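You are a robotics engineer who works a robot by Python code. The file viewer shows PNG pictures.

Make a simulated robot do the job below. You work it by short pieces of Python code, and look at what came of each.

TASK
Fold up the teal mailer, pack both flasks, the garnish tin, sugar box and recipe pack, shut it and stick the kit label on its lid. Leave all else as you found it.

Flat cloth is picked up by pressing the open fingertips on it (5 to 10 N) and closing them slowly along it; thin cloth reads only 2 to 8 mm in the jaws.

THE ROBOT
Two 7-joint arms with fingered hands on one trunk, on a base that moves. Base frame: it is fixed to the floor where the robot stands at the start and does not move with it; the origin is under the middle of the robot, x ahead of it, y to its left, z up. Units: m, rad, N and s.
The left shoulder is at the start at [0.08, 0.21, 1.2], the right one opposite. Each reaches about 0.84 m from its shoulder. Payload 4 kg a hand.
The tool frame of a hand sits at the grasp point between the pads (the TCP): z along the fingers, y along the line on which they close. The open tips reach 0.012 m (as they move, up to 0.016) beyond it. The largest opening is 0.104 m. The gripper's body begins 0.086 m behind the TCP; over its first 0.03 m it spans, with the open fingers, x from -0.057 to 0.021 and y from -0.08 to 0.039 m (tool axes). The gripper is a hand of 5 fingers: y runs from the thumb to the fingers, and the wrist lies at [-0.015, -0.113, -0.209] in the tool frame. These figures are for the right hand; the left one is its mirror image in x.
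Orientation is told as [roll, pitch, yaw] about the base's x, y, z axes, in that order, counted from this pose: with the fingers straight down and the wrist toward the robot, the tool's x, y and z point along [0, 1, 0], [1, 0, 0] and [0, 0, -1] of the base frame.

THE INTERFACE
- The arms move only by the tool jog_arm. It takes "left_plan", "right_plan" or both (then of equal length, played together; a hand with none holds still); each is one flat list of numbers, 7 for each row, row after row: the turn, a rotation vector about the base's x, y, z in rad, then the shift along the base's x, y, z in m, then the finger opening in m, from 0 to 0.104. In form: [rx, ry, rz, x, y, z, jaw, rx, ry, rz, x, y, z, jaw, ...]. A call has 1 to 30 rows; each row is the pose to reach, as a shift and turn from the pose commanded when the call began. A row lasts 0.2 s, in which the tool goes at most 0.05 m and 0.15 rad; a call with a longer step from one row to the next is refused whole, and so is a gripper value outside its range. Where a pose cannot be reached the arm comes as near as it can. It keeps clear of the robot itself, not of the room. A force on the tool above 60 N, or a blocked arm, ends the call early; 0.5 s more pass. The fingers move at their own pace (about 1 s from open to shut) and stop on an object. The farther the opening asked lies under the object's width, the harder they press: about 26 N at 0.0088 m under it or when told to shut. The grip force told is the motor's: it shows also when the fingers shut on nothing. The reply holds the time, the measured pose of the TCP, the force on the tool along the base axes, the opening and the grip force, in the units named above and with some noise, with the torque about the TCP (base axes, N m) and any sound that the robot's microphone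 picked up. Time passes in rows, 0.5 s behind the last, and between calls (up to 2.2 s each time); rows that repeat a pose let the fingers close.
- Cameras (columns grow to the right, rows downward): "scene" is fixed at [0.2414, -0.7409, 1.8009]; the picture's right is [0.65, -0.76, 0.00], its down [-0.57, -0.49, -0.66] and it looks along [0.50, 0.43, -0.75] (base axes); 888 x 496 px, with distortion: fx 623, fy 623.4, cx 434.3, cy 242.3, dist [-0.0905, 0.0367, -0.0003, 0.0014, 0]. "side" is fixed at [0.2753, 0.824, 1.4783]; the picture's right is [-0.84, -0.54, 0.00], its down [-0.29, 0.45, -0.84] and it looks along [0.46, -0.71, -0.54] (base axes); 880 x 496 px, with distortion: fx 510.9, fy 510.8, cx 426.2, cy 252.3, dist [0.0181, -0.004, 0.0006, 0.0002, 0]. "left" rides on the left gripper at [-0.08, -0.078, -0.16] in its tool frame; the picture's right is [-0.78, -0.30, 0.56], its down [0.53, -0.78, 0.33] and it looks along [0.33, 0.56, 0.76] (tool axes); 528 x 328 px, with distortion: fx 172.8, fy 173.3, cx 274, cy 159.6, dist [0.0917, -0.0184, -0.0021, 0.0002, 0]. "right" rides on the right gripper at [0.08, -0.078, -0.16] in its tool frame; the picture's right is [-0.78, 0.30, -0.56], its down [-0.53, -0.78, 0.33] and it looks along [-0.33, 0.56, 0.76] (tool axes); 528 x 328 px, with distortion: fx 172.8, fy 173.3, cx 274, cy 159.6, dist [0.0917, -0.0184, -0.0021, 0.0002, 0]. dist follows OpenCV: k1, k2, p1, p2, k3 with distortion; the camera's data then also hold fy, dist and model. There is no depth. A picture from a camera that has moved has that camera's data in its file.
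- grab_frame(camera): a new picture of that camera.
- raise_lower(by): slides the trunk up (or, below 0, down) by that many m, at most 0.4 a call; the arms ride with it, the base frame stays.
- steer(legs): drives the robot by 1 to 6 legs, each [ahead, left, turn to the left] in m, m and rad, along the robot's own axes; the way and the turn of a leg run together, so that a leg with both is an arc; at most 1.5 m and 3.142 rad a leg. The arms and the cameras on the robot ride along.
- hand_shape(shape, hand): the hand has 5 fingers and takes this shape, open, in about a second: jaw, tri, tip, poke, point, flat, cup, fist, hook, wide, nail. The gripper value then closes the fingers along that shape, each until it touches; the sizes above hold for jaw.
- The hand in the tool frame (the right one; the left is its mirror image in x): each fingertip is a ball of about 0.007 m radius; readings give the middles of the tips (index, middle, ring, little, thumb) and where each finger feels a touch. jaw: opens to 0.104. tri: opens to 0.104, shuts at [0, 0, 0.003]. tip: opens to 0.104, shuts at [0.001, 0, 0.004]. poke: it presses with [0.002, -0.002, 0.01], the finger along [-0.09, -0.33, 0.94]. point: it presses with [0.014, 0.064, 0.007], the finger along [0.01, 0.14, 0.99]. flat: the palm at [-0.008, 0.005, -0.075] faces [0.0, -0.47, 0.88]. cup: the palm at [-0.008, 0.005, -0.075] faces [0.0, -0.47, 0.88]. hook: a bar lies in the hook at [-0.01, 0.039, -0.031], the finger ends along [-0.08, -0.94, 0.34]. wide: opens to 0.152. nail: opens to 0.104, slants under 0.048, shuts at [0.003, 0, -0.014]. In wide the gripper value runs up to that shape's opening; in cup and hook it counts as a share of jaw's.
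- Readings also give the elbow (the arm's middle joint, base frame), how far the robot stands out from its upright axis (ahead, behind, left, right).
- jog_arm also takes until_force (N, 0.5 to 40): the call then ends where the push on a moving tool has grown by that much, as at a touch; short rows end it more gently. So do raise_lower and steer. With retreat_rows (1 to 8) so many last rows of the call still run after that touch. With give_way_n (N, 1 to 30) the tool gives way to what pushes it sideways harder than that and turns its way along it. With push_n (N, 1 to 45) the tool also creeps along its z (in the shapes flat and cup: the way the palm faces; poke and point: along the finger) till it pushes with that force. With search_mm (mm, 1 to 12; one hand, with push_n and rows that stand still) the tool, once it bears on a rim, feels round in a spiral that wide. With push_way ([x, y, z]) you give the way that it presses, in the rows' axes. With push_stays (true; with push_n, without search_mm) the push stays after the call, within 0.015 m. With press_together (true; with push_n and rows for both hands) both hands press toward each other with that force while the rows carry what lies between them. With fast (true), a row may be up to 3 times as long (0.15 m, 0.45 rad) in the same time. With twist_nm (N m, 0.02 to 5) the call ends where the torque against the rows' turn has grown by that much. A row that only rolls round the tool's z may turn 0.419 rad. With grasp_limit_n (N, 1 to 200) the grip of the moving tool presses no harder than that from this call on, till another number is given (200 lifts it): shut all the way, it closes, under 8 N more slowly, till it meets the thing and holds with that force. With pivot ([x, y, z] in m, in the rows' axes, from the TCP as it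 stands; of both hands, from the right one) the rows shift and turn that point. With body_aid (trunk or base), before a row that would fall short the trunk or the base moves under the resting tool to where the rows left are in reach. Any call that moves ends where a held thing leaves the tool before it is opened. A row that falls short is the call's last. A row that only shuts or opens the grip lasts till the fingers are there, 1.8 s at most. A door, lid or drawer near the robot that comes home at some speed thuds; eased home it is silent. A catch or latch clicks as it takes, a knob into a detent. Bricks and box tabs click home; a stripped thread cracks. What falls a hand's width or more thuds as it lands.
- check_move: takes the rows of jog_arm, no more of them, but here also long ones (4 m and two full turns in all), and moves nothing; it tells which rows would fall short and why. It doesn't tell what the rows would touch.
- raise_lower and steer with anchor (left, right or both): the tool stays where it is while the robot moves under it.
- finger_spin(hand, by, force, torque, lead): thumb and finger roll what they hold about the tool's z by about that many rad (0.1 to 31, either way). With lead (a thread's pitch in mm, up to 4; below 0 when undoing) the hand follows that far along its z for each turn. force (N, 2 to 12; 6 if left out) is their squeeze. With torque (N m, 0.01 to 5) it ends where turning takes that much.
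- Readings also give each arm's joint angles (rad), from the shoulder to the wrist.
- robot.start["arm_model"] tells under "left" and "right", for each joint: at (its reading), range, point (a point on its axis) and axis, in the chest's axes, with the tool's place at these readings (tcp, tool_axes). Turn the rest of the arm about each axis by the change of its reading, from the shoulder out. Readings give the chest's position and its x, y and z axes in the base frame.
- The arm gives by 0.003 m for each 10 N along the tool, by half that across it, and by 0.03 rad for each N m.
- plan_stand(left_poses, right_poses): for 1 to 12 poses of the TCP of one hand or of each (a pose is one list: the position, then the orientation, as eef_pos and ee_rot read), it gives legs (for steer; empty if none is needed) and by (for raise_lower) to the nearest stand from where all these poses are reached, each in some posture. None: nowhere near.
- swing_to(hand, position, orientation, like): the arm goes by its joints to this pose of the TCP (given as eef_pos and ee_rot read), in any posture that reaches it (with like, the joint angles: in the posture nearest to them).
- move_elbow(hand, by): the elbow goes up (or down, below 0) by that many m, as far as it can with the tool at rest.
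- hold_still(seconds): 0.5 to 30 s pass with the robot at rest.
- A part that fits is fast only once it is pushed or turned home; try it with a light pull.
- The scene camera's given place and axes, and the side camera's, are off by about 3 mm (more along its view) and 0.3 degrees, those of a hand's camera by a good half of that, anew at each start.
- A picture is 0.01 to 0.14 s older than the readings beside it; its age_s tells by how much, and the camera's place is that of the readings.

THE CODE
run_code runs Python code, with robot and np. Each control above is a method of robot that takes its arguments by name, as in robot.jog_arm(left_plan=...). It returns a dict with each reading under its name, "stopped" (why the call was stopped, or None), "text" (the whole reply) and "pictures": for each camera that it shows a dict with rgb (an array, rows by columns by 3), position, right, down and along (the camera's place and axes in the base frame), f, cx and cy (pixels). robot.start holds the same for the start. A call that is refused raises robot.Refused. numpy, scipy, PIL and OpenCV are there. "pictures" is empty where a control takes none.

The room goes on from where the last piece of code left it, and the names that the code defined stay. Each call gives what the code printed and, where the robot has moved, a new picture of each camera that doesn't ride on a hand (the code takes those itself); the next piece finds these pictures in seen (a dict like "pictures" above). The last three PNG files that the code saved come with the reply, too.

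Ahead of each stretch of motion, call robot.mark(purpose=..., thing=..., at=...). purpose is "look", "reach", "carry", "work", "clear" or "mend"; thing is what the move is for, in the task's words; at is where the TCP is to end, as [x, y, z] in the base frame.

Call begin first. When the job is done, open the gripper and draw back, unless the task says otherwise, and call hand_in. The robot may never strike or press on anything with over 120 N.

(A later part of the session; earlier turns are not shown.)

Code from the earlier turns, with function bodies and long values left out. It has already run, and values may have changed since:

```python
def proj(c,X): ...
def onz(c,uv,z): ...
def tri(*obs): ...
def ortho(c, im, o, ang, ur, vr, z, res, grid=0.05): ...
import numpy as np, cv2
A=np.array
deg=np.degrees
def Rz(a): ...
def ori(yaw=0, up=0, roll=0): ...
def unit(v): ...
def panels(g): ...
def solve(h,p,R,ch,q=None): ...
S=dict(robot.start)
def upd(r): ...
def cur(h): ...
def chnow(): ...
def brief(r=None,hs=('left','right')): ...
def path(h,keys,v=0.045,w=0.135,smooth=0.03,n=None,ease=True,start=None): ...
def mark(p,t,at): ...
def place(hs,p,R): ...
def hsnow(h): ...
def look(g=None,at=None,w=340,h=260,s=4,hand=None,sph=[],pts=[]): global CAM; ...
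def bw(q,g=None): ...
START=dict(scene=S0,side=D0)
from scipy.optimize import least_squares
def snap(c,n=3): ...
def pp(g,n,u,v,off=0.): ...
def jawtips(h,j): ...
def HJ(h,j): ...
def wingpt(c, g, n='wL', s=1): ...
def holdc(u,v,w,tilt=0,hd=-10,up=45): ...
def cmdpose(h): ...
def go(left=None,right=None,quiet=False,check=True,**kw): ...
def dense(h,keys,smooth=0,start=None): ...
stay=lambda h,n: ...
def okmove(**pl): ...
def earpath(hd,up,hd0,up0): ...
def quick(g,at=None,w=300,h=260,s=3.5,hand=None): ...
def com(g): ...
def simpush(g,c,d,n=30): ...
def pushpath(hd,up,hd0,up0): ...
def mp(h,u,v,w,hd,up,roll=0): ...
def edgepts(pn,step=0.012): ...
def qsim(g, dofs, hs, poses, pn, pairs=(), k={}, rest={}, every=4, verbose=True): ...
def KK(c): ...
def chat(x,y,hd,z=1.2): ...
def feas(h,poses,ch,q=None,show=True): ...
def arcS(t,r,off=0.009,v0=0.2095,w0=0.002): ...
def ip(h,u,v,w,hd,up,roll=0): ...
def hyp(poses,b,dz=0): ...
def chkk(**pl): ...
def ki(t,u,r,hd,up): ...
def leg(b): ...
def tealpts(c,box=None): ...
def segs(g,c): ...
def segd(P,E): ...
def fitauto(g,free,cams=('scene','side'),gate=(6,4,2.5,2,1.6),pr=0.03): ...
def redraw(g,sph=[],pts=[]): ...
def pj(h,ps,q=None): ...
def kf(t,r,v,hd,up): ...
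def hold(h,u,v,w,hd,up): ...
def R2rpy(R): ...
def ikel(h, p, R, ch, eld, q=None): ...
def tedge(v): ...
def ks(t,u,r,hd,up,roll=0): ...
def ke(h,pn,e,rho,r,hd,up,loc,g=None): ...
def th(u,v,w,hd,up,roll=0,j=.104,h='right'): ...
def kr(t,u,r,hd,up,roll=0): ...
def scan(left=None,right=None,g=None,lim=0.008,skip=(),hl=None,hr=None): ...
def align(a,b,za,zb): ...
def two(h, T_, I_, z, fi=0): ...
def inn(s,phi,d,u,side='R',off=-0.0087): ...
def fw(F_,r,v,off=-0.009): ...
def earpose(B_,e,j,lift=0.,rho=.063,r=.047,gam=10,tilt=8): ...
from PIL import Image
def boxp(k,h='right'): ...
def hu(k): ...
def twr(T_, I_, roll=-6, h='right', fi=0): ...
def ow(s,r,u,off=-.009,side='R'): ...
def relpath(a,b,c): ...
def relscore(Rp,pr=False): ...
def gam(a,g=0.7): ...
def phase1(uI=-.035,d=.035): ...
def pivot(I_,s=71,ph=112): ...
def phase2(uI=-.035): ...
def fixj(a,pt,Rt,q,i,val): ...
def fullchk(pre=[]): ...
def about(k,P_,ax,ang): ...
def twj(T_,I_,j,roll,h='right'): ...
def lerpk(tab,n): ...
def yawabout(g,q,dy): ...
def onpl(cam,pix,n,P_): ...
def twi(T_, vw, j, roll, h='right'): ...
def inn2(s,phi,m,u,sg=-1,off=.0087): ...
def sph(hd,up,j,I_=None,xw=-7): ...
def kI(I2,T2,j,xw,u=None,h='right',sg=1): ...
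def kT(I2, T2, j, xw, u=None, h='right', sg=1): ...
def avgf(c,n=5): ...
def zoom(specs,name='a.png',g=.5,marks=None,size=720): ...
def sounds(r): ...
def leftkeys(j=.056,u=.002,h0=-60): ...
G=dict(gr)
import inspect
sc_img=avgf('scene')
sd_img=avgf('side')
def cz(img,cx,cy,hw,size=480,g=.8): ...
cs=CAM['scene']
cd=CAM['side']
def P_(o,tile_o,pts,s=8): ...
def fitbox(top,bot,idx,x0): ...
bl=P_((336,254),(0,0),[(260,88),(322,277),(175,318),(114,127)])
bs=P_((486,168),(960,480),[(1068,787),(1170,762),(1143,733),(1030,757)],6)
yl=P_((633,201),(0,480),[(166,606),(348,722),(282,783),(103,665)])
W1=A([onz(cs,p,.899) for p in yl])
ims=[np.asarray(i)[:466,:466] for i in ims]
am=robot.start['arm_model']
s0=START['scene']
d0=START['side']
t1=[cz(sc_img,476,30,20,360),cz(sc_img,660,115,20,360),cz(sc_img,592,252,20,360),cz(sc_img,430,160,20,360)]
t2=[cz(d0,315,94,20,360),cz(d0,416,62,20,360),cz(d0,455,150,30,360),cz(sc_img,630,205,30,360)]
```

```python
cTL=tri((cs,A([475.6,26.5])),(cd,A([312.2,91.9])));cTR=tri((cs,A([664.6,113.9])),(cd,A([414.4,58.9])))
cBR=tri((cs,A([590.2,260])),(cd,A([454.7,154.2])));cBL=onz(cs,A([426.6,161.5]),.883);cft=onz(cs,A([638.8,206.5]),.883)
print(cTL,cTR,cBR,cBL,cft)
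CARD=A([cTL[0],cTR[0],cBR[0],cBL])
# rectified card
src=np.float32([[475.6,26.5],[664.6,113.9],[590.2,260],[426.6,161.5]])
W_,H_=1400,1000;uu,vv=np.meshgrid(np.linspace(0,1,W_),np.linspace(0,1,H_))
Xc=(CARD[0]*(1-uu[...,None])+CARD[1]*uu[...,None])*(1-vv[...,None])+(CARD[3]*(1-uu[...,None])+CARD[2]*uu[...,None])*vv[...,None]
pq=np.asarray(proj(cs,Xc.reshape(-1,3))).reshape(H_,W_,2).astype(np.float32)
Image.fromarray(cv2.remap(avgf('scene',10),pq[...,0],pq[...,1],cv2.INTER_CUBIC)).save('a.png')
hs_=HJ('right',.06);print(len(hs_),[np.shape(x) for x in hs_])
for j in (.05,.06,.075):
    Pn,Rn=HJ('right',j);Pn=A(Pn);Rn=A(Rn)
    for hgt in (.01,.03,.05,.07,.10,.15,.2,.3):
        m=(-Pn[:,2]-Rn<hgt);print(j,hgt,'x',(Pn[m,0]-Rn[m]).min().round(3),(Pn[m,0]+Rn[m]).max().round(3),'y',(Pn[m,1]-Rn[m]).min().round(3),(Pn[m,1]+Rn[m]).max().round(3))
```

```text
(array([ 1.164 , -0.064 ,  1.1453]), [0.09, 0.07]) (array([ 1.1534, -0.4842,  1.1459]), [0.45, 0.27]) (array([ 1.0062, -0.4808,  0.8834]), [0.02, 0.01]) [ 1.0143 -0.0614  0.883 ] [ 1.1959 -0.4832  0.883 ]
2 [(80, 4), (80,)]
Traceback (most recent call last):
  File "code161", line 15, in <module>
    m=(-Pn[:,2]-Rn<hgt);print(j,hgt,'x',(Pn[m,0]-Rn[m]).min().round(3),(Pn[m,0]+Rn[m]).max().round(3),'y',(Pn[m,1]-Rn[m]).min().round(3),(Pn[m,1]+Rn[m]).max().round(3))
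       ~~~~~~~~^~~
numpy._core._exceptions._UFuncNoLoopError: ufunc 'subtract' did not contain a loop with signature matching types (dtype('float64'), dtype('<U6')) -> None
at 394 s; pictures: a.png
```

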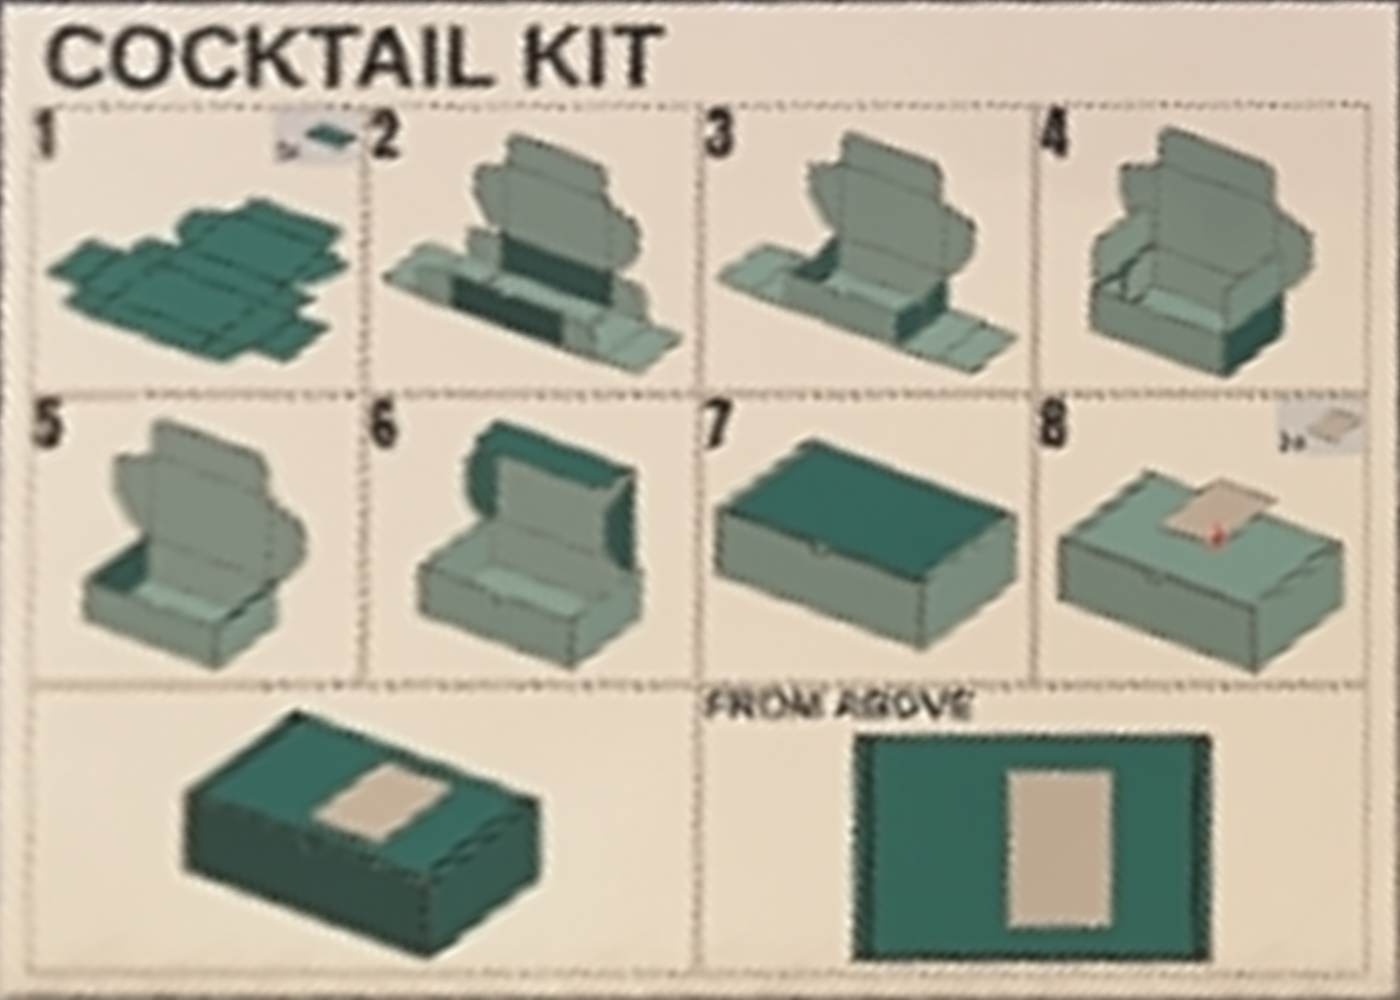

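```python
for j in (.05,.06,.075):
    Q,nm=HJ('right',j);Q=A(Q);Pn=Q[:,:3];Rn=Q[:,3]
    for hgt in (.01,.03,.05,.07,.10,.15,.2):
        m=(-Pn[:,2]-Rn<hgt);print(j,hgt,'x',(Pn[m,0]-Rn[m]).min().round(3),(Pn[m,0]+Rn[m]).max().round(3),'y',(Pn[m,1]-Rn[m]).min().round(3),(Pn[m,1]+Rn[m]).max().round(3))
print([(n,np.round(q,3).tolist()) for q,n in zip(Q,nm) if q[2]<-.1])
print(jawtips('right',.06).round(4))
print(ori(0,0,20).round(3),ori(0,10,0).round(3))
def cardd(Pw):
    o=CARD[3];e1=unit(CARD[2]-CARD[3]);e2=CARD[0]-CARD[3];e2=e2-e1*(e2@e1);L1=np.linalg.norm(CARD[2]-CARD[3]);L2=np.linalg.norm(e2);e2/=L2
    d=Pw[:,:3]-o;c=o+np.clip(d@e1,0,L1)[:,None]*e1+np.clip(d@e2,0,L2)[:,None]*e2
    return np.linalg.norm(Pw[:,:3]-c,axis=1)-Pw[:,3]
def handw(h,p,R,j):
    Q,nm=HJ(h,j);Q=A(Q);return np.c_[Q[:,:3]@R.T+p,Q[:,3]],nm
for rl in (-25,-20,-15,-10,0,10,15,20,25):
    W_,nm=handw('right',A([1.158,-.548,.893]),ori(-6,3,rl),.07);d=cardd(W_);print(rl,d.min().round(3),nm[d.argmin()],'low',(W_[:,2]-W_[:,3]).min().round(4),nm[(W_[:,2]-W_[:,3]).argmin()])
```

```text
0.05 0.01 x -0.049 0.014 y -0.049 0.045
0.05 0.03 x -0.052 0.015 y -0.053 0.056
0.05 0.05 x -0.054 0.017 y -0.053 0.056
0.05 0.07 x -0.056 0.018 y -0.053 0.056
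0.05 0.1 x -0.056 0.021 y -0.062 0.056
0.05 0.15 x -0.056 0.107 y -0.12 0.056
0.05 0.2 x -0.072 0.107 y -0.155 0.056
0.06 0.01 x -0.05 0.014 y -0.053 0.049
0.06 0.03 x -0.052 0.015 y -0.056 0.056
0.06 0.05 x -0.054 0.017 y -0.056 0.059
0.06 0.07 x -0.056 0.018 y -0.056 0.059
0.06 0.1 x -0.056 0.021 y -0.062 0.059
0.06 0.15 x -0.056 0.107 y -0.12 0.059
0.06 0.2 x -0.072 0.107 y -0.155 0.059
0.075 0.01 x -0.035 0.014 y -0.058 0.055
0.075 0.03 x -0.051 0.015 y -0.061 0.059
0.075 0.05 x -0.054 0.017 y -0.061 0.062
0.075 0.07 x -0.056 0.018 y -0.061 0.062
0.075 0.1 x -0.056 0.021 y -0.062 0.062
0.075 0.15 x -0.056 0.107 y -0.12 0.062
0.075 0.2 x -0.072 0.107 y -0.155 0.062
[('palm', [0.0, -0.042, -0.118, 0.02]), ('palm', [0.002, -0.026, -0.11, 0.019]), ('palm', [0.003, -0.011, -0.102, 0.018]), ('palm', [-0.015, -0.042, -0.118, 0.02]), ('palm', [-0.015, -0.026, -0.11, 0.019]), ('palm', [-0.016, -0.011, -0.102, 0.018]), ('palm', [-0.032, -0.042, -0.118, 0.02]), ('palm', [-0.034, -0.026, -0.11, 0.019]), ('palm', [-0.036, -0.011, -0.102, 0.018]), ('flange', [-0.015, -0.06, -0.138, 0.037]), ('flange', [-0.015, -0.082, -0.167, 0.038]), ('wrist', [-0.03, -0.113, -0.209, 0.042]), ('wrist', [0.0, -0.113, -0.209, 0.042]), ('cam', [0.083, -0.082, -0.166, 0.024]), ('cam', [0.05, -0.075, -0.16, 0.012])]
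[[ 0.006   0.037   0.0034]
 [-0.011   0.037   0.004 ]
 [-0.0276  0.038   0.    ]
 [-0.0426  0.0371 -0.016 ]
 [ 0.     -0.038   0.0024]]
[[ 0.     1.     0.   ]
 [ 0.94   0.     0.342]
 [ 0.342  0.    -0.94 ]] [[ 0.     0.985  0.174]
 [ 1.     0.     0.   ]
 [ 0.     0.174 -0.985]]
-25 -0.019 cam low 0.8814 thT
-20 -0.022 cam low 0.8812 thT
-15 -0.016 cam low 0.8811 thT
-10 -0.01 cam low 0.881 thT
0 0.0 cam low 0.8809 thT
10 0.008 cam low 0.881 thT
15 0.016 cam low 0.881 ringT
20 0.027 cam low 0.8786 ringT
25 0.04 cam low 0.8763 ringT
at 394 s; pictures: none, as the robot has not moved
```

```python
print(S['left_fingertips'])
IT={'recipe pack':dict(c=A([.9056,-.3526]),yaw=21.2,w=.0584,h=.0095,z=.8905,up=2,roll=0),
    'gin flask':dict(c=A([.6875,-.1915]),yaw=-31,w=.044,h=.017,z=.8925,up=1,roll=0),
    'garnish tin':dict(c=A([.6566,-.3029]),yaw=-10,w=.052,h=.018,z=.8925,up=1,roll=0),
    'yellow flask':dict(c=A([1.158,-.549]),yaw=-6,w=.043,h=.017,z=.8955,up=7,roll=15),
    'sugar box':dict(c=A([1.0545,-.6555]),yaw=-21,w=.0344,h=.015,z=.892,up=2,roll=0)}
def gpose(n,j=None):
    d=IT[n];R=ori(d['yaw'],d['up'],d['roll']);off=d.get('off',0.003)*(Rz(d['yaw'])@A([0,1,0]))
    return (A([d['c'][0],d['c'][1],d['z']])+off,R,d['w']+.026 if j is None else j)
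def upz(k,dz,j=None,d=(0,0)): return (k[0]+A([d[0],d[1],dz]),k[1],k[2] if j is None else j)
pR,RR_=cmdpose('right');pL,RL_=cmdpose('left')
g1=gpose('recipe pack')
KR=[(pR+[0,0,.001],RR_,.03),(pR+A([-.004,0,.062]),RR_,.03),(A([.75,-.14,1.0]),ori(62,1,4),.05),upz(g1,.06,d=(-.02,.02)),upz(g1,.025),g1]
park=(A([.60,.40,1.05]),ori(-65,5),.03)
KLp=[(pL+[0,0,.065],RL_,.034),(A([.74,.30,1.04]),ori(-88,2),.03),park]
print(chkk(right=KR));print(chkk(left=KLp))
for n in IT:
    k=gpose(n);W_,nm=handw('right',*k);d=cardd(W_);print(n,d.min().round(3),nm[d.argmin()],'low',(W_[:,2]-W_[:,3]).min().round(4),nm[(W_[:,2]-W_[:,3]).argmin()])
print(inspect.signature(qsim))
```

```text
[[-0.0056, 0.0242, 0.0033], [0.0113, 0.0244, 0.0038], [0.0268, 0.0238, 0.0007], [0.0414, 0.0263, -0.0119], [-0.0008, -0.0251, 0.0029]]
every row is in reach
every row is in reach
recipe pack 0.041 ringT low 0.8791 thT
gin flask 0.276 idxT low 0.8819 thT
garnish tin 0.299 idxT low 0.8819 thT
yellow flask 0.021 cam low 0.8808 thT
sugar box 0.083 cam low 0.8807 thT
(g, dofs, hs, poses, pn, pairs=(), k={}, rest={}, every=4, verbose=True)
at 394 s; pictures: scene, side
```

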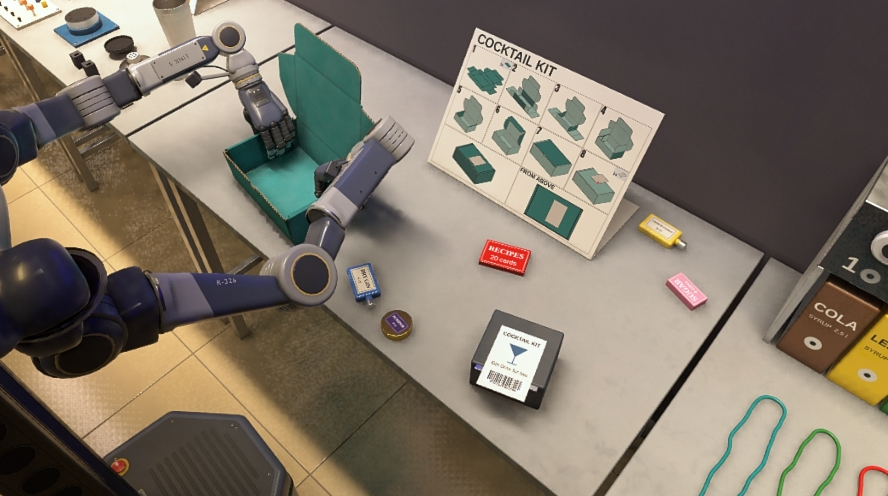

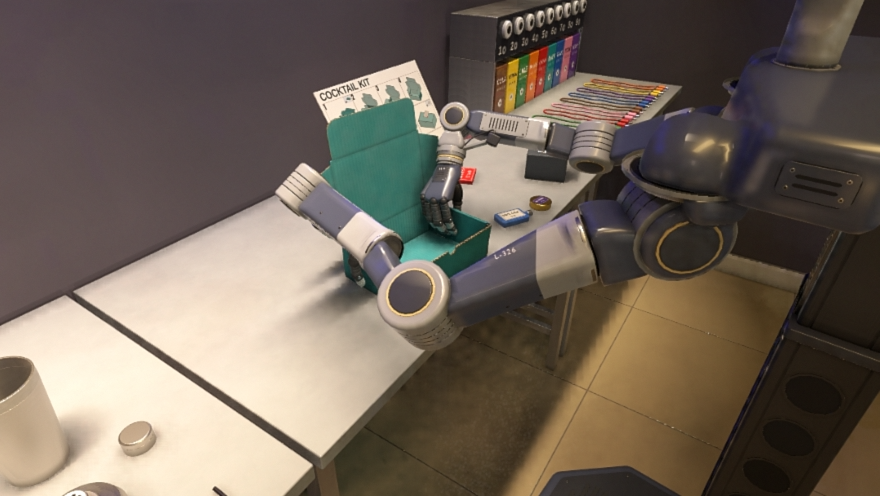

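```python
pR,RR_=cmdpose('right');pL,RL_=cmdpose('left');pR=A([pR[0],pR[1],cur('right')[0][2]])
KR=[(pR+A([-.008,0,.062]),ori(86,0,8),.03),(A([.745,-.14,1.0]),ori(62,1,2),.05),upz(g1,.06,d=(-.02,.02)),upz(g1,.025),upz(g1,.001)]
st=(pR+[0,0,.001],RR_,.03)
PR=[st]*2+path('right',KR,start=st);PL=path('left',KLp)
scan(left=PL,right=PR,lim=.002)
print(len(PR),len(PL))
mark('reach','recipe pack',g1[0])
r=go(left=PL,right=PR)
print(S['right_joint angles'],S['left_joint angles'],S['right_fingertips'])
snap('right');Image.fromarray(gam(avgf('right'),.7)).resize((1056,656),Image.BICUBIC).save('a.png')
```

```text
(0, 'right', 'wR-flange:-9')
(1, 'right', 'wR-flange:-9')
(14, 'right', 'table-thT:0')
15 9
t 397.1 stopped: None
  left [0.5996, 0.3991, 1.0479] [0.001, -0.089, -1.13] F [-0.5, 0.1, 0.0] T [0.01, 0.0, 0.01] op 0.0297 g 0.0
  right [0.9022, -0.3482, 0.8915] [0.003, -0.022, 0.377] F [0.1, 0.5, 3.8] T [-0.08, 0.2, 0.02] op 0.0849 g 0.1
  > right_touch: [-, -, -, -, [0.0024, -0.0569, 0.0102]]
  > left joints allow a turn about the tool's z of: [1.396, -0.698]
  > right joints allow a turn about the tool's z of: [1.571, 0.0]
  > heard: click, click
[0.353, 1.353, -0.654, 0.127, 1.182, -1.009, -0.958] [1.625, 1.159, -0.955, 1.703, -1.286, 1.801, 2.243] [[0.0057, 0.0493, 0.0038], [-0.0111, 0.0497, 0.0041], [-0.0265, 0.0489, -0.0016], [-0.0426, 0.0496, -0.0153], [-0.0015, -0.0512, 0.0027]]
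at 397 s; pictures: scene, side, a.png
```

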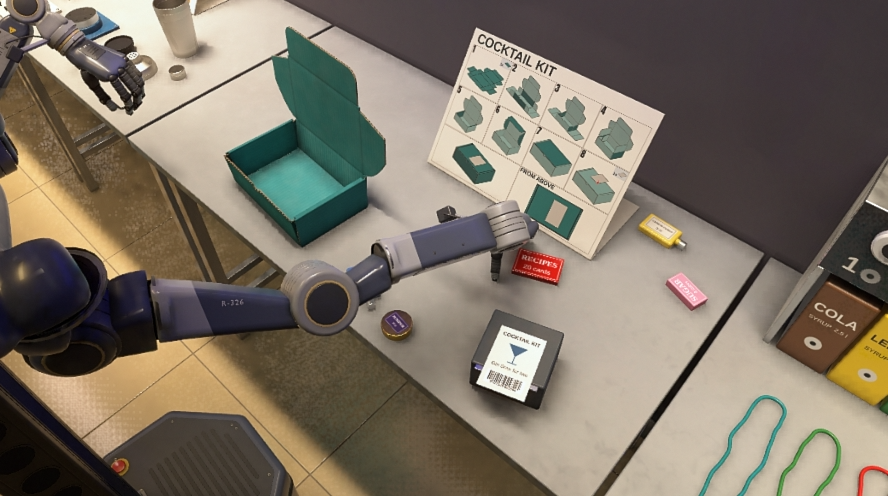

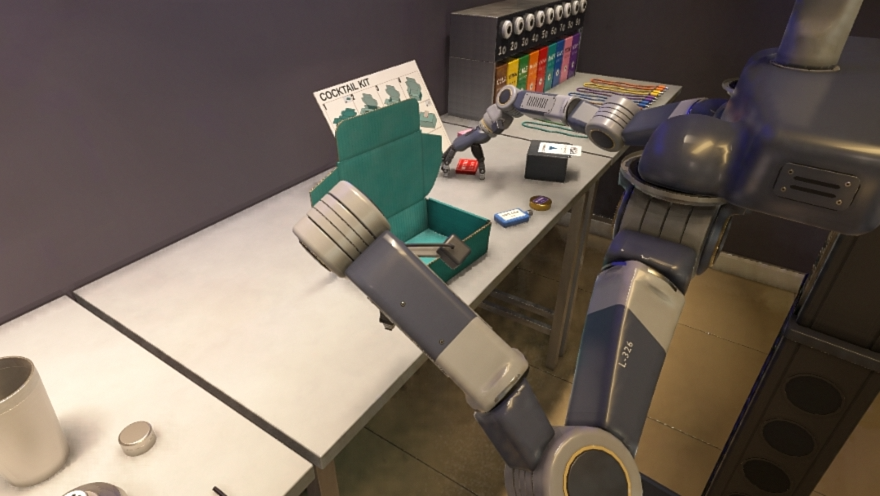

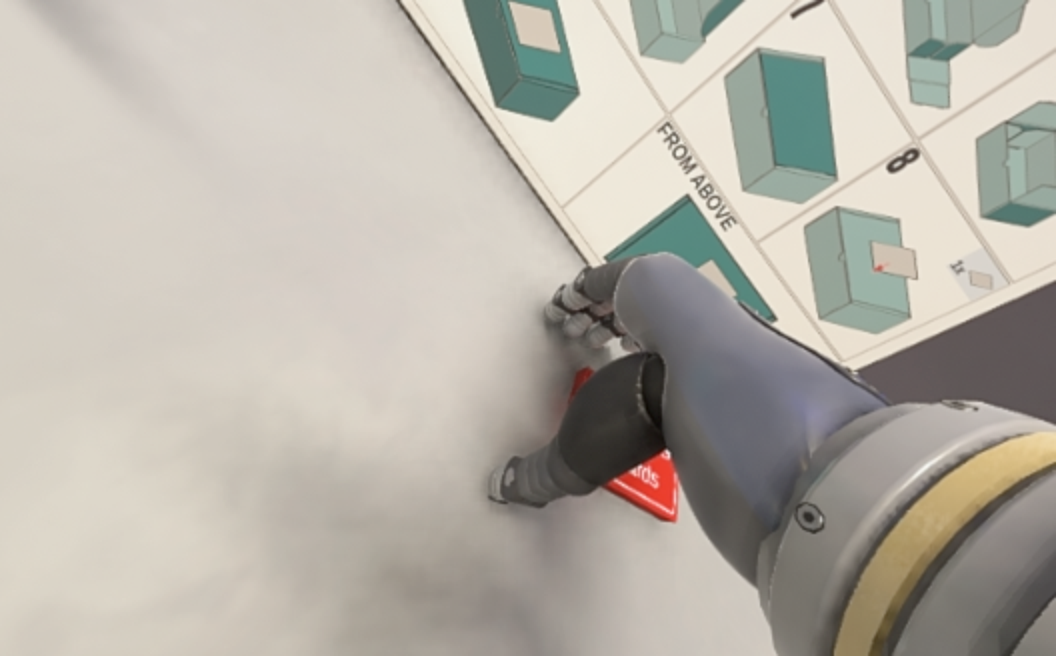

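```python
print(r['text'][:1500])
for c in ('scene','side','right','left'): CAM[c]=snap(c)
sc_img=avgf('scene');sd_img=avgf('side')
Image.fromarray(np.hstack([cz(sc_img,532,262,40,720),cz(sd_img,466,166,30,720)])).save('b.png')
G=fitauto(dict(G,lid=10,wR=0,B=84),['x','y','yaw','B','F','lid','wR','wL','tuck'],cams=('scene',));G['x']+=.0005;Y=G['yaw']
zoom([('scene',bw([0,0,.05]),85),('side',bw([0,-.1,.05]),50)])
Image.fromarray(gam(avgf('left'),.7)).resize((1056,656),Image.BICUBIC).save('c.png')
print([np.round(p[0],3).tolist() for p in PR])
```

```text
time_s: 397.1
left_eef_pos: [0.5996, 0.3991, 1.0479]
left_ee_rot: [0.001, -0.089, -1.13]
left_contact_force: [-0.5, 0.1, 0.0]
left_wrist_torque: [0.01, 0.0, 0.01]
left_opening: 0.0297
left_grasp_force: 0.0
left_shape: jaw
left_fingertips: [[-0.0066, 0.0218, 0.004], [0.0109, 0.0226, 0.0036], [0.0267, 0.022, -0.0005], [0.0421, 0.0251, -0.012], [0.0007, -0.0235, 0.0022]]
left_joint angles: [1.625, 1.159, -0.955, 1.703, -1.286, 1.801, 2.243]
left_elbow: [0.3151, 0.5282, 1.0692]
right_eef_pos: [0.9022, -0.3482, 0.8915]
right_ee_rot: [0.003, -0.022, 0.377]
right_contact_force: [0.1, 0.5, 3.8]
right_wrist_torque: [-0.08, 0.2, 0.02]
right_opening: 0.0849
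right_grasp_force: 0.1
right_shape: jaw
right_fingertips: [[0.0057, 0.0493, 0.0038], [-0.0111, 0.0497, 0.0041], [-0.0265, 0.0489, -0.0016], [-0.0426, 0.0496, -0.0153], [-0.0015, -0.0512, 0.0027]]
right_touch: [-, -, -, -, [0.0024, -0.0569, 0.0102]]
right_joint angles: [0.353, 1.353, -0.654, 0.127, 1.182, -1.009, -0.958]
right_elbow: [0.5146, -0.3037, 1.12]
left joints allow a turn about the tool's z of: [1.396, -0.698]
right joints allow a turn about the tool's z of: [1.571, 0.0]
trunk travel left (down, up): [-0.575, 0.265]
robot x, y, heading: [0.2078, 0.0545, -0.117]
stands out: [0.813, 0.27, 0.557, 0.447]
chest position: [0.2112, 0.0574, 1.1986]
chest axes: [[0.9931, -0.1176, -0.0019], [0.1176, 0.9931, -0.001], [0.002, 0.0008, 1.0]]
heard: click, click
{'x': 0.7671, 'y': 0.0806, 'yaw': -7.4, 'B': 83.3, 'F': 84.4, 'lid': 5.4, 'wR': -1.7, 'wL': -0.9, 'tuck': 16.5} inliers {'scene': (340, 436)}
scene origin 209 90 scale 4.235294117647059
side origin 399 174 scale 7.2
[[0.754, -0.037, 0.914], [0.754, -0.037, 0.914], [0.752, -0.037, 0.934], [0.747, -0.045, 0.973], [0.746, -0.074, 0.984], [0.746, -0.104, 0.991], [0.747, -0.134, 0.997], [0.765, -0.167, 0.993], [0.789, -0.2, 0.984], [0.813, -0.233, 0.976], [0.837, -0.266, 0.967], [0.862, -0.299, 0.959], [0.885, -0.329, 0.944], [0.903, -0.348, 0.912], [0.905, -0.35, 0.892]]
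at 397 s; pictures: b.png, a.png, c.png
```

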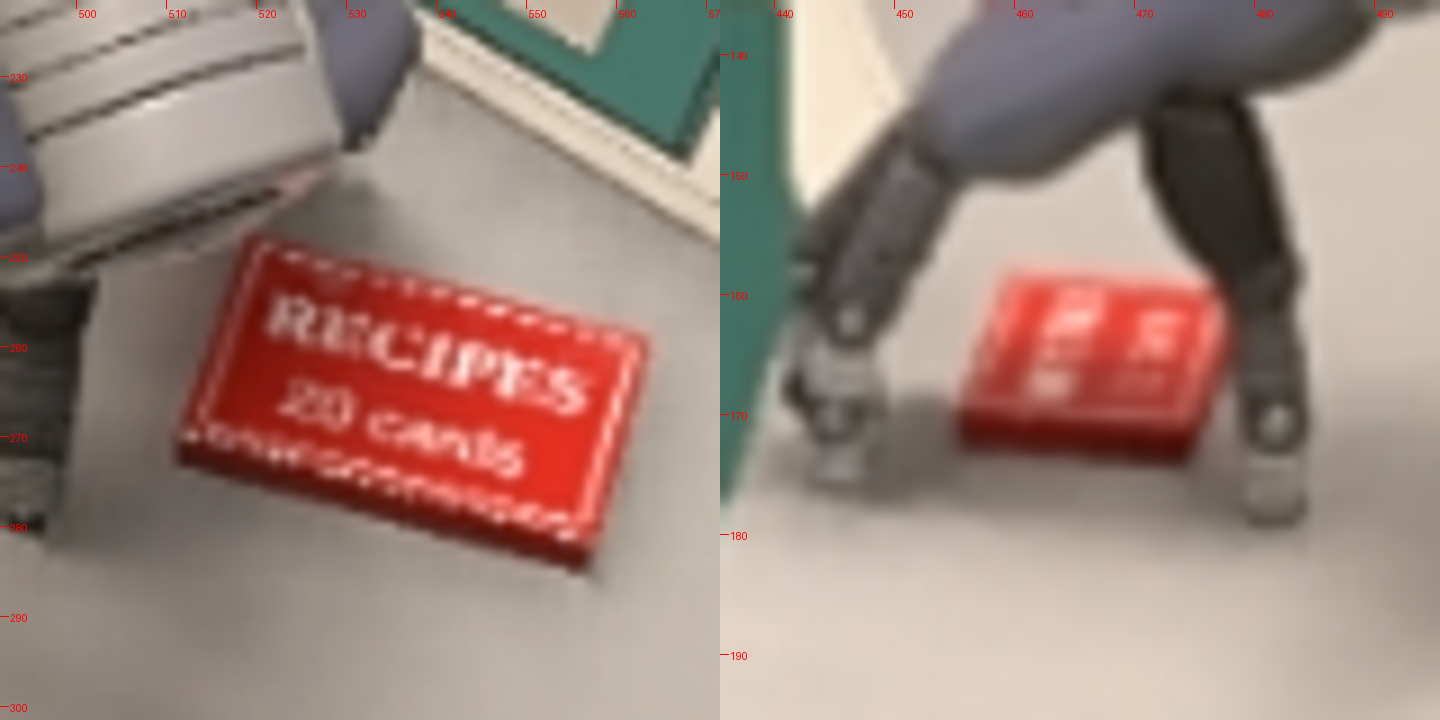

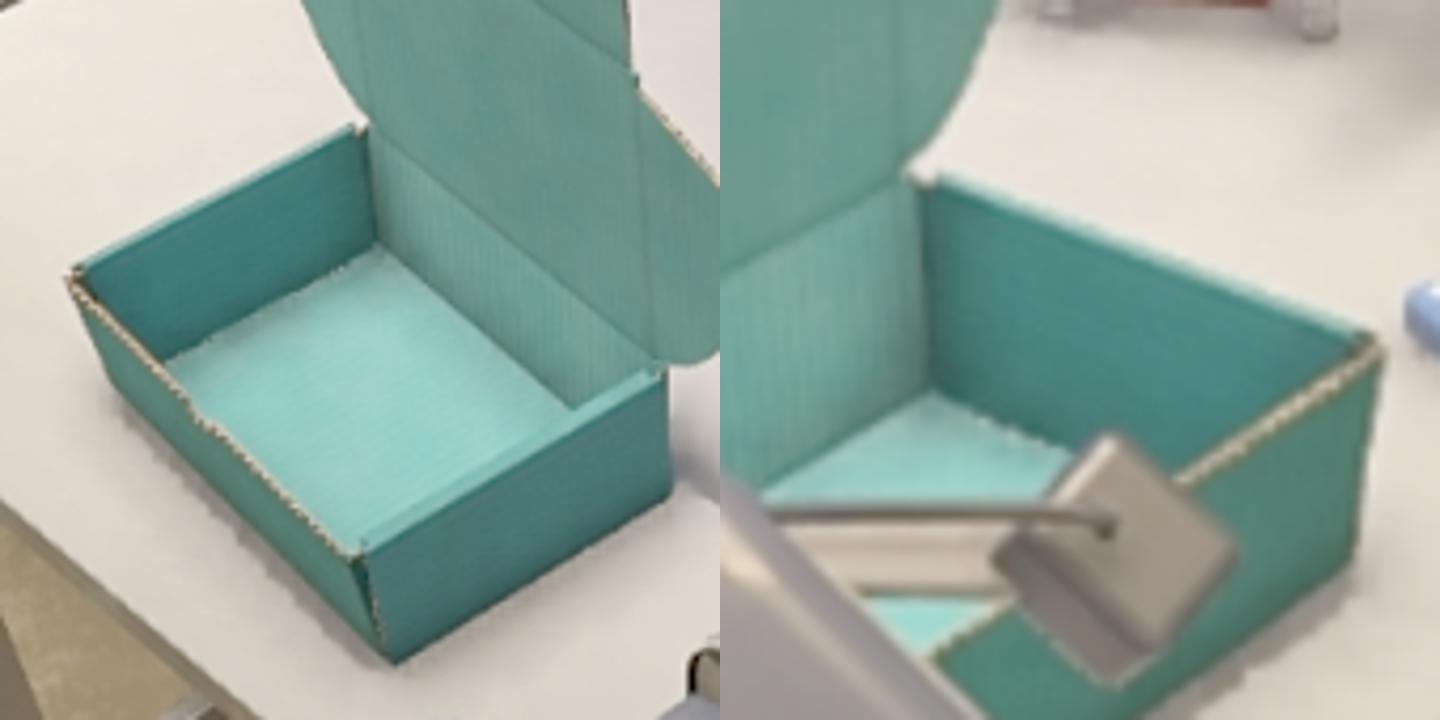

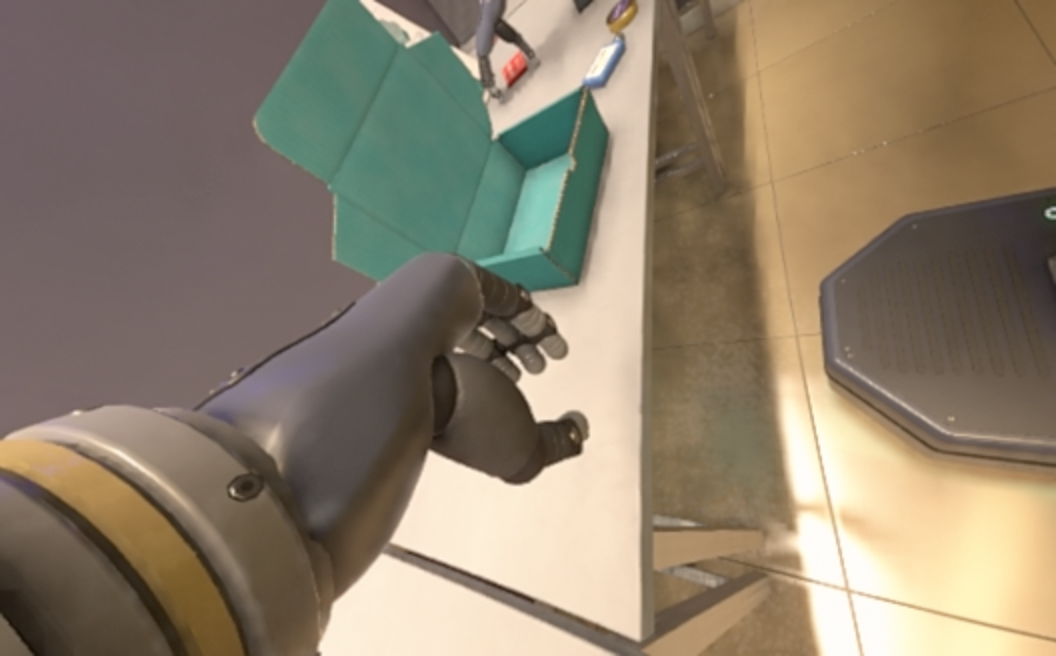

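```python
cs=CAM['scene'];cd=CAM['side']
o=(492,222);tpp=P_(o,(0,0),[(248,232),(178,437),(594,546),(652,333)],9)
q_red=fitbox(tpp,P_(o,(0,0),[(177,462),(586,572)],9),[1,2],[.93,-.4,.37,.058,.087,.009])
IT['recipe pack'].update(c=q_red[:2].copy(),yaw=deg(q_red[2]))
def ppose(n,u,v,w0,j=None,dy=0):
    d=IT[n];R=ori(Y+dy,d['up'],d['roll']);return (bw([u,v+d.get('off',.003),0])*[1,1,0]+[0,0,d['z']+w0],R,0. if j is None else j)
via=lambda n,z=1.0:(A([.745,-.15,z]),ori(Y,IT[n]['up']+4,IT[n]['roll']),0.)
def armq(h,ks,b,z,q=None):
    ch=chat(b[0],b[1],b[2],z);out=[]
    for k in ks:
        best=None
        for el in ([0,-1 if h=='right' else 1,-.6],):
            q_,e,elb=ikel(h,k[0],k[1],ch,el,q)
        q=q_;out.append((np.round(q_,2).tolist(),round(e,4),np.round(elb,2).tolist()))
    return out
ks=[gpose('recipe pack'),upz(gpose('recipe pack'),.08,d=(-.06,.08)),via('recipe pack'),ppose('recipe pack',0,-.05,.11),ppose('recipe pack',0,-.05,.003),via('yellow flask'),(A([.92,-.47,1.0]),ori(-6,7,15),0),upz(gpose('yellow flask'),.06,d=(-.02,-.02)),gpose('yellow flask'),gpose('sugar box'),ppose('yellow flask',0,-.043,.012)]
for b,z in (((.35,-.25,25),1.28),((.37,-.22,20),1.28)):
    print(b,z)
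    for o_ in armq('right',ks,b,z): print('  ',o_)
    print(chkk(right=hyp(ks,b,z-1.2)))
```

```text
[ 0.9286 -0.4124  0.3749  0.0592  0.0872  0.0086] 21.5 0.18
(0.35, -0.25, 25) 1.28
   ([1.62, 1.04, -1.83, 1.69, 0.78, -0.76, 0.36], np.float64(0.0), [0.59, -0.66, 1.13])
   ([1.52, 1.02, -1.73, 2.06, 0.61, -1.14, 0.67], np.float64(0.0), [0.61, -0.64, 1.13])
   ([-0.49, 0.29, -0.31, 2.0, -0.71, -1.98, 0.97], np.float64(0.0006), [0.55, -0.36, 0.99])
   ([-0.35, 0.99, -0.93, 1.23, 0.06, -1.96, 1.58], np.float64(0.0), [0.69, -0.24, 1.11])
   ([-0.39, 0.81, -0.92, 1.07, -0.06, -1.72, 1.66], np.float64(0.0), [0.66, -0.26, 1.07])
   ([0.54, 0.57, -1.62, 2.14, -0.31, -1.98, 1.66], np.float64(0.0001), [0.67, -0.44, 1.03])
   ([1.84, 0.68, -1.33, 1.94, 0.69, -1.21, 0.44], np.float64(0.001), [0.52, -0.59, 1.04])
   ([1.18, 1.14, -1.16, 0.71, 1.27, -0.73, -0.02], np.float64(0.0), [0.69, -0.6, 1.15])
   ([1.02, 1.13, -1.24, 0.44, 1.5, -0.57, -0.21], np.float64(0.0), [0.72, -0.57, 1.15])
   ([1.4, 1.05, -1.37, 0.95, 0.74, -0.8, 0.47], np.float64(0.0), [0.64, -0.63, 1.13])
   ([-0.28, 0.69, -1.02, 1.28, -0.22, -1.62, 1.84], np.float64(0.0), [0.66, -0.3, 1.04])
every row is in reach
(0.37, -0.22, 20) 1.28
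   ([1.59, 1.03, -1.84, 1.7, 0.82, -0.75, 0.28], np.float64(0.0), [0.58, -0.64, 1.13])
   ([1.52, 1.02, -1.75, 2.08, 0.64, -1.12, 0.61], np.float64(0.0), [0.6, -0.63, 1.13])
   ([-0.56, 0.23, -0.32, 2.06, -0.73, -1.98, 0.95], np.float64(0.0006), [0.55, -0.35, 0.98])
   ([-0.57, 0.82, -0.6, 1.32, -0.27, -1.98, 1.38], np.float64(0.0006), [0.65, -0.23, 1.06])
   ([-0.45, 0.74, -0.89, 1.17, -0.13, -1.75, 1.63], np.float64(0.0), [0.66, -0.26, 1.05])
   ([0.56, 0.55, -1.72, 2.2, -0.34, -1.98, 1.65], np.float64(0.0), [0.67, -0.44, 1.03])
   ([1.84, 0.8, -1.43, 1.93, 0.78, -1.12, 0.47], np.float64(0.0011), [0.51, -0.6, 1.07])
   ([1.12, 1.15, -1.17, 0.7, 1.32, -0.73, -0.07], np.float64(0.0), [0.69, -0.59, 1.15])
   ([0.96, 1.13, -1.24, 0.43, 1.55, -0.58, -0.27], np.float64(0.0), [0.72, -0.56, 1.15])
   ([1.34, 1.06, -1.36, 0.93, 0.78, -0.78, 0.41], np.float64(0.0), [0.64, -0.62, 1.13])
   ([-0.34, 0.62, -0.99, 1.36, -0.29, -1.64, 1.8], np.float64(0.0), [0.65, -0.3, 1.03])
every row is in reach
at 397 s; pictures: scene, side
```

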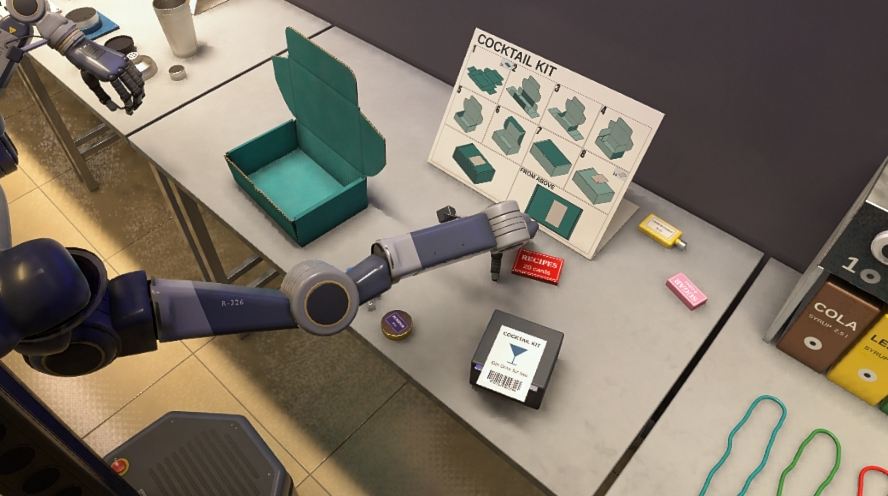

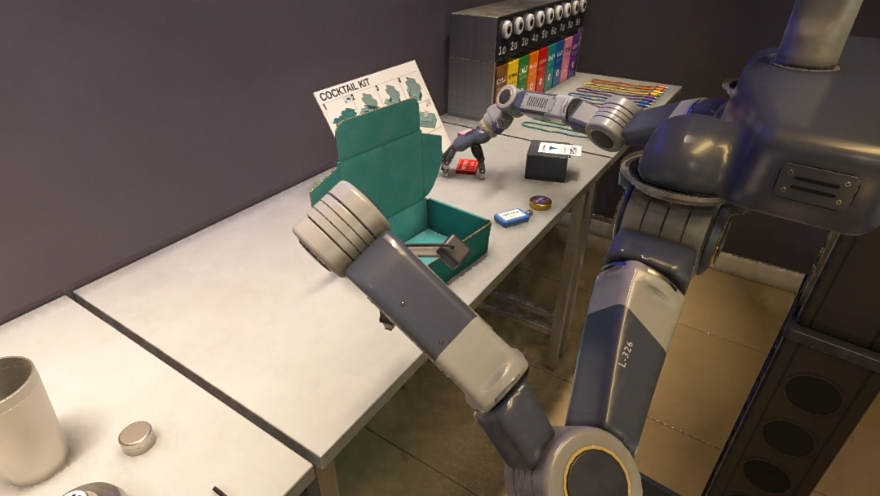

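```python
BF=(.38,-.26,22)
for o_ in armq('right',ks,BF,1.34): print('  ',o_)
print(chkk(right=hyp(ks,BF,.14)))
mark('reach','recipe pack',gpose('recipe pack')[0])
r=upd(robot.raise_lower(by=.14));brief(r)
r=upd(robot.steer(legs=[leg(BF)],anchor='right'));brief(r)
print(S['robot x, y, heading'],S['chest position'],S['right_joint angles'],S['right_elbow'],S['left_elbow'])
```

```text
([1.54, 1.01, -2.04, 1.63, 0.55, -0.6, 0.61], np.float64(0.0), [0.62, -0.67, 1.19])
   ([1.47, 0.99, -1.99, 2.02, 0.38, -1.01, 0.86], np.float64(0.0), [0.63, -0.66, 1.18])
   ([0.06, 0.34, -1.15, 1.88, -0.49, -1.98, 1.37], np.float64(0.0003), [0.62, -0.41, 1.05])
   ([-0.54, 0.87, -0.82, 1.1, -0.08, -1.83, 1.62], np.float64(0.0), [0.67, -0.26, 1.14])
   ([-0.63, 0.76, -0.77, 0.85, -0.17, -1.56, 1.73], np.float64(0.0), [0.65, -0.27, 1.11])
   ([-1.84, -0.06, 0.86, 1.99, -0.77, -1.61, 1.44], np.float64(0.0004), [0.54, -0.46, 1.04])
   ([-1.27, -1.11, 1.21, 1.93, 0.55, -0.73, 1.01], np.float64(0.0), [0.53, -0.7, 1.21])
   ([-1.84, -1.12, 1.58, 0.92, 1.35, -0.48, 0.16], np.float64(0.0235), [0.68, -0.65, 1.21])
   ([-1.84, -0.99, 1.57, 0.9, 1.25, -0.36, 0.17], np.float64(0.0582), [0.67, -0.64, 1.18])
   ([-1.76, -1.02, 1.55, 0.95, 0.7, -0.65, 0.65], np.float64(0.0), [0.65, -0.65, 1.18])
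   ([-0.52, 0.62, -0.85, 1.07, -0.35, -1.48, 1.93], np.float64(0.0), [0.64, -0.31, 1.09])
every row is in reach
t 399.5 stopped: None
  left [0.6014, 0.3994, 1.188] [-0.001, -0.088, -1.129] F [-0.3, -0.3, 0.7] T [0.0, -0.01, -0.02] op 0.0297 g 0.0
  right [0.9039, -0.3486, 1.0279] [0.004, -0.024, 0.379] F [0.6, -0.1, 0.5] T [0.0, 0.0, -0.01] op 0.0835 g 0.1
t 407.4 stopped: None
  left [0.557, 0.2345, 1.1878] [0.0, -0.088, -0.632] F [0.1, 0.9, -0.2] T [0.04, 0.0, 0.0] op 0.0297 g 0.0
  right [0.9007, -0.3434, 1.0298] [0.003, -0.026, 0.371] F [0.4, -0.4, -0.3] T [-0.03, -0.01, -0.04] op 0.0835 g 0.0
[0.3749, -0.2577, 0.381] [0.3804, -0.2542, 1.3406] [1.271, 0.342, -1.101, 2.028, 0.354, -1.482, 0.024] [0.5761, -0.5008, 1.0552] [0.2465, 0.2048, 1.2088]
at 407 s; pictures: scene, side
```

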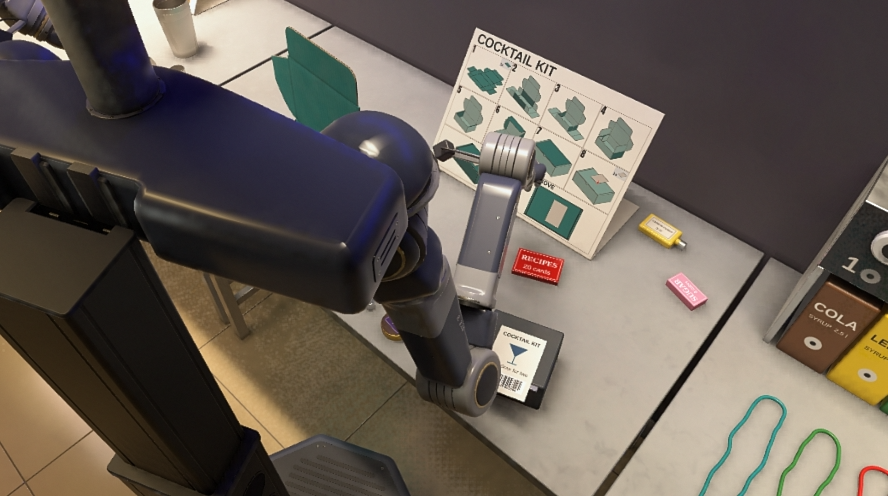

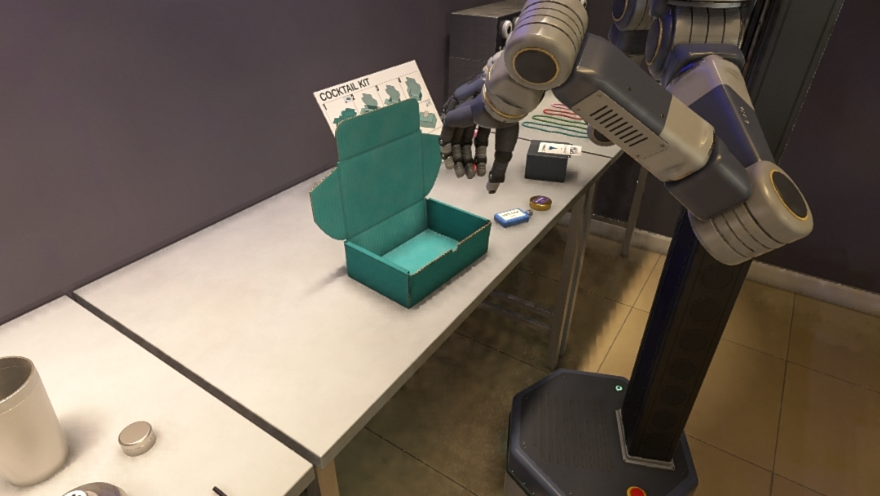

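```python
for c in ('side',): CAM[c]=snap(c)
G=fitauto(dict(G),['x','y','yaw','B','F','lid','wR','wL','tuck'],cams=('side',));Y=G['yaw']
def descend(k,dz=.04,n=4): return [upz(k,dz*(1-(i+1)/n)**1.5) for i in range(n)]
def pick(n,keys,lim=12,**kw):
    g_=gpose(n);mark('reach',n,g_[0])
    P=path('right',keys+[upz(g_,.045)],**kw)+descend(g_,.045,5)
    r=go(right=P,quiet=True)
    print('at',np.round(cur('right')[0]-g_[0],4),S['right_contact_force'],S['right_joint angles'],S['right_elbow'],r['stopped'])
    if r['stopped'] or np.linalg.norm(cur('right')[0]-g_[0])>.005: return r
    r=go(right=[(g_[0],g_[1],0.)],grasp_limit_n=lim);print(S['right_fingertips']);return r
r=pick('recipe pack',[])
```

```text
{'x': 0.7671, 'y': 0.0793, 'yaw': -7.2, 'B': 83.7, 'F': 82.2, 'lid': 4.0, 'wR': -2.3, 'wL': 2.4, 'tuck': 2.7} inliers {'side': (375, 419)}
at [-0.0002 -0.0003  0.0016] [1.3, 0.2, 4.8] [1.515, 0.11, -1.045, 1.637, 0.408, -1.084, -0.506] [0.5259, -0.4484, 1.0419] None
t 410.2 stopped: None
  left [0.5567, 0.2348, 1.1897] [-0.001, -0.091, -0.629] F [1.5, -0.2, -0.1] T [0.0, 0.02, 0.0] op 0.0297 g 0.1
  right [0.9271, -0.4104, 0.8919] [0.006, -0.022, 0.376] F [-2.5, -0.7, 5.9] T [-0.1, 0.34, 0.0] op 0.072 g 0.2
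  > right_touch: [-, -, -, -, [0.0044, -0.0529, 0.0092]]
  > right joints allow a turn about the tool's z of: [2.269, -3.142]
[[0.0062, 0.0408, 0.004], [-0.0108, 0.043, 0.0046], [-0.0264, 0.0416, 0.0003], [-0.0426, 0.0496, -0.0153], [-0.0002, -0.0468, 0.0023]]
at 410 s; pictures: scene, side
```

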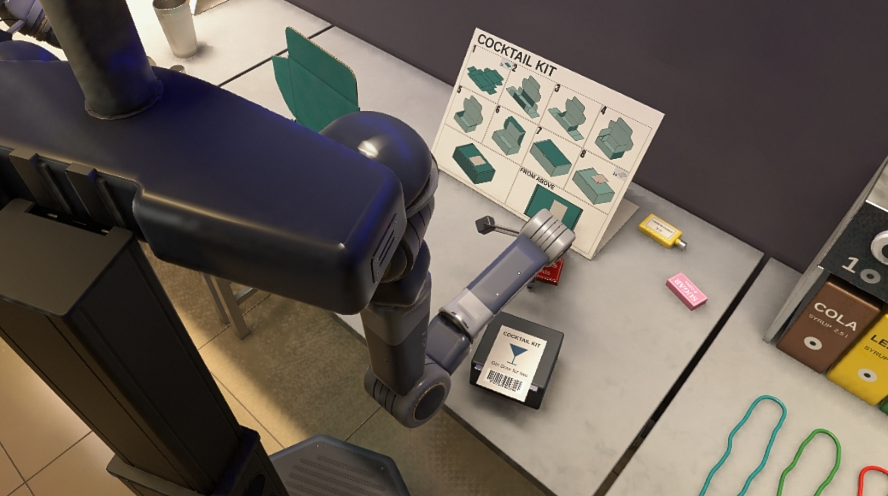

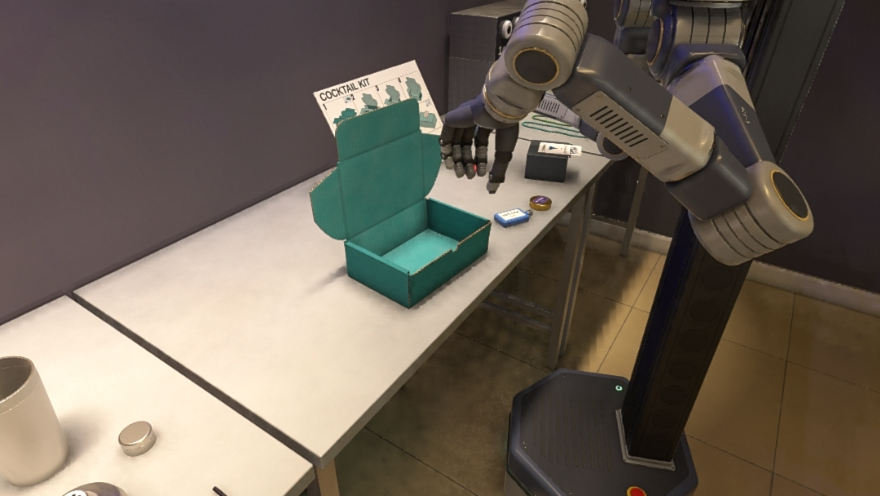

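```python
IT['recipe pack'].update(z=.8918,up=1)
g_=gpose('recipe pack',0.)
r=go(right=[g_]*6,grasp_limit_n=12);print(S['right_fingertips'])
n='recipe pack'
def viap(n,z=1.0,x=.775,y=-.19,up=16): return (A([x,y,z]),ori(Y+4,up,0),0.)
K1=[upz(g_,.03),upz(g_,.07,d=(-.03,.04)),viap(n),ppose(n,-.005,-.07,.105),ppose(n,0,-.048,.085),ppose(n,0,-.048,.02)]
P=path('right',K1,start=g_);print(len(P));print(chkk(right=P))
scan(right=P,lim=.01)
```

```text
t 412.4 stopped: None
  left [0.557, 0.2349, 1.1897] [-0.001, -0.091, -0.629] F [0.1, 0.5, -0.4] T [-0.01, 0.03, -0.04] op 0.0297 g 0.1
  right [0.9278, -0.4104, 0.8923] [0.003, -0.01, 0.377] F [0.4, -0.4, 3.0] T [0.03, 0.1, -0.01] op 0.0515 g 12.5
  > left_mean force: [-0.09, -0.03, 0.23]
  > right_mean force: [-0.17, -0.67, 3.09]
  > right_touch: [[0.0059, 0.0214, 0.0054], [-0.0109, 0.0223, 0.0054], [-0.0278, 0.0217, -0.0001], -, [-0.0006, -0.038, 0.0046]]
  > right joints allow a turn about the tool's z of: [2.269, -3.142]
[[0.0053, 0.0261, 0.0047], [-0.0112, 0.0273, 0.0036], [-0.0265, 0.0264, 0.0001], [-0.0427, 0.0468, -0.0142], [-0.0009, -0.0424, 0.0029]]
15
every row is in reach
at 412 s; pictures: scene, side
```

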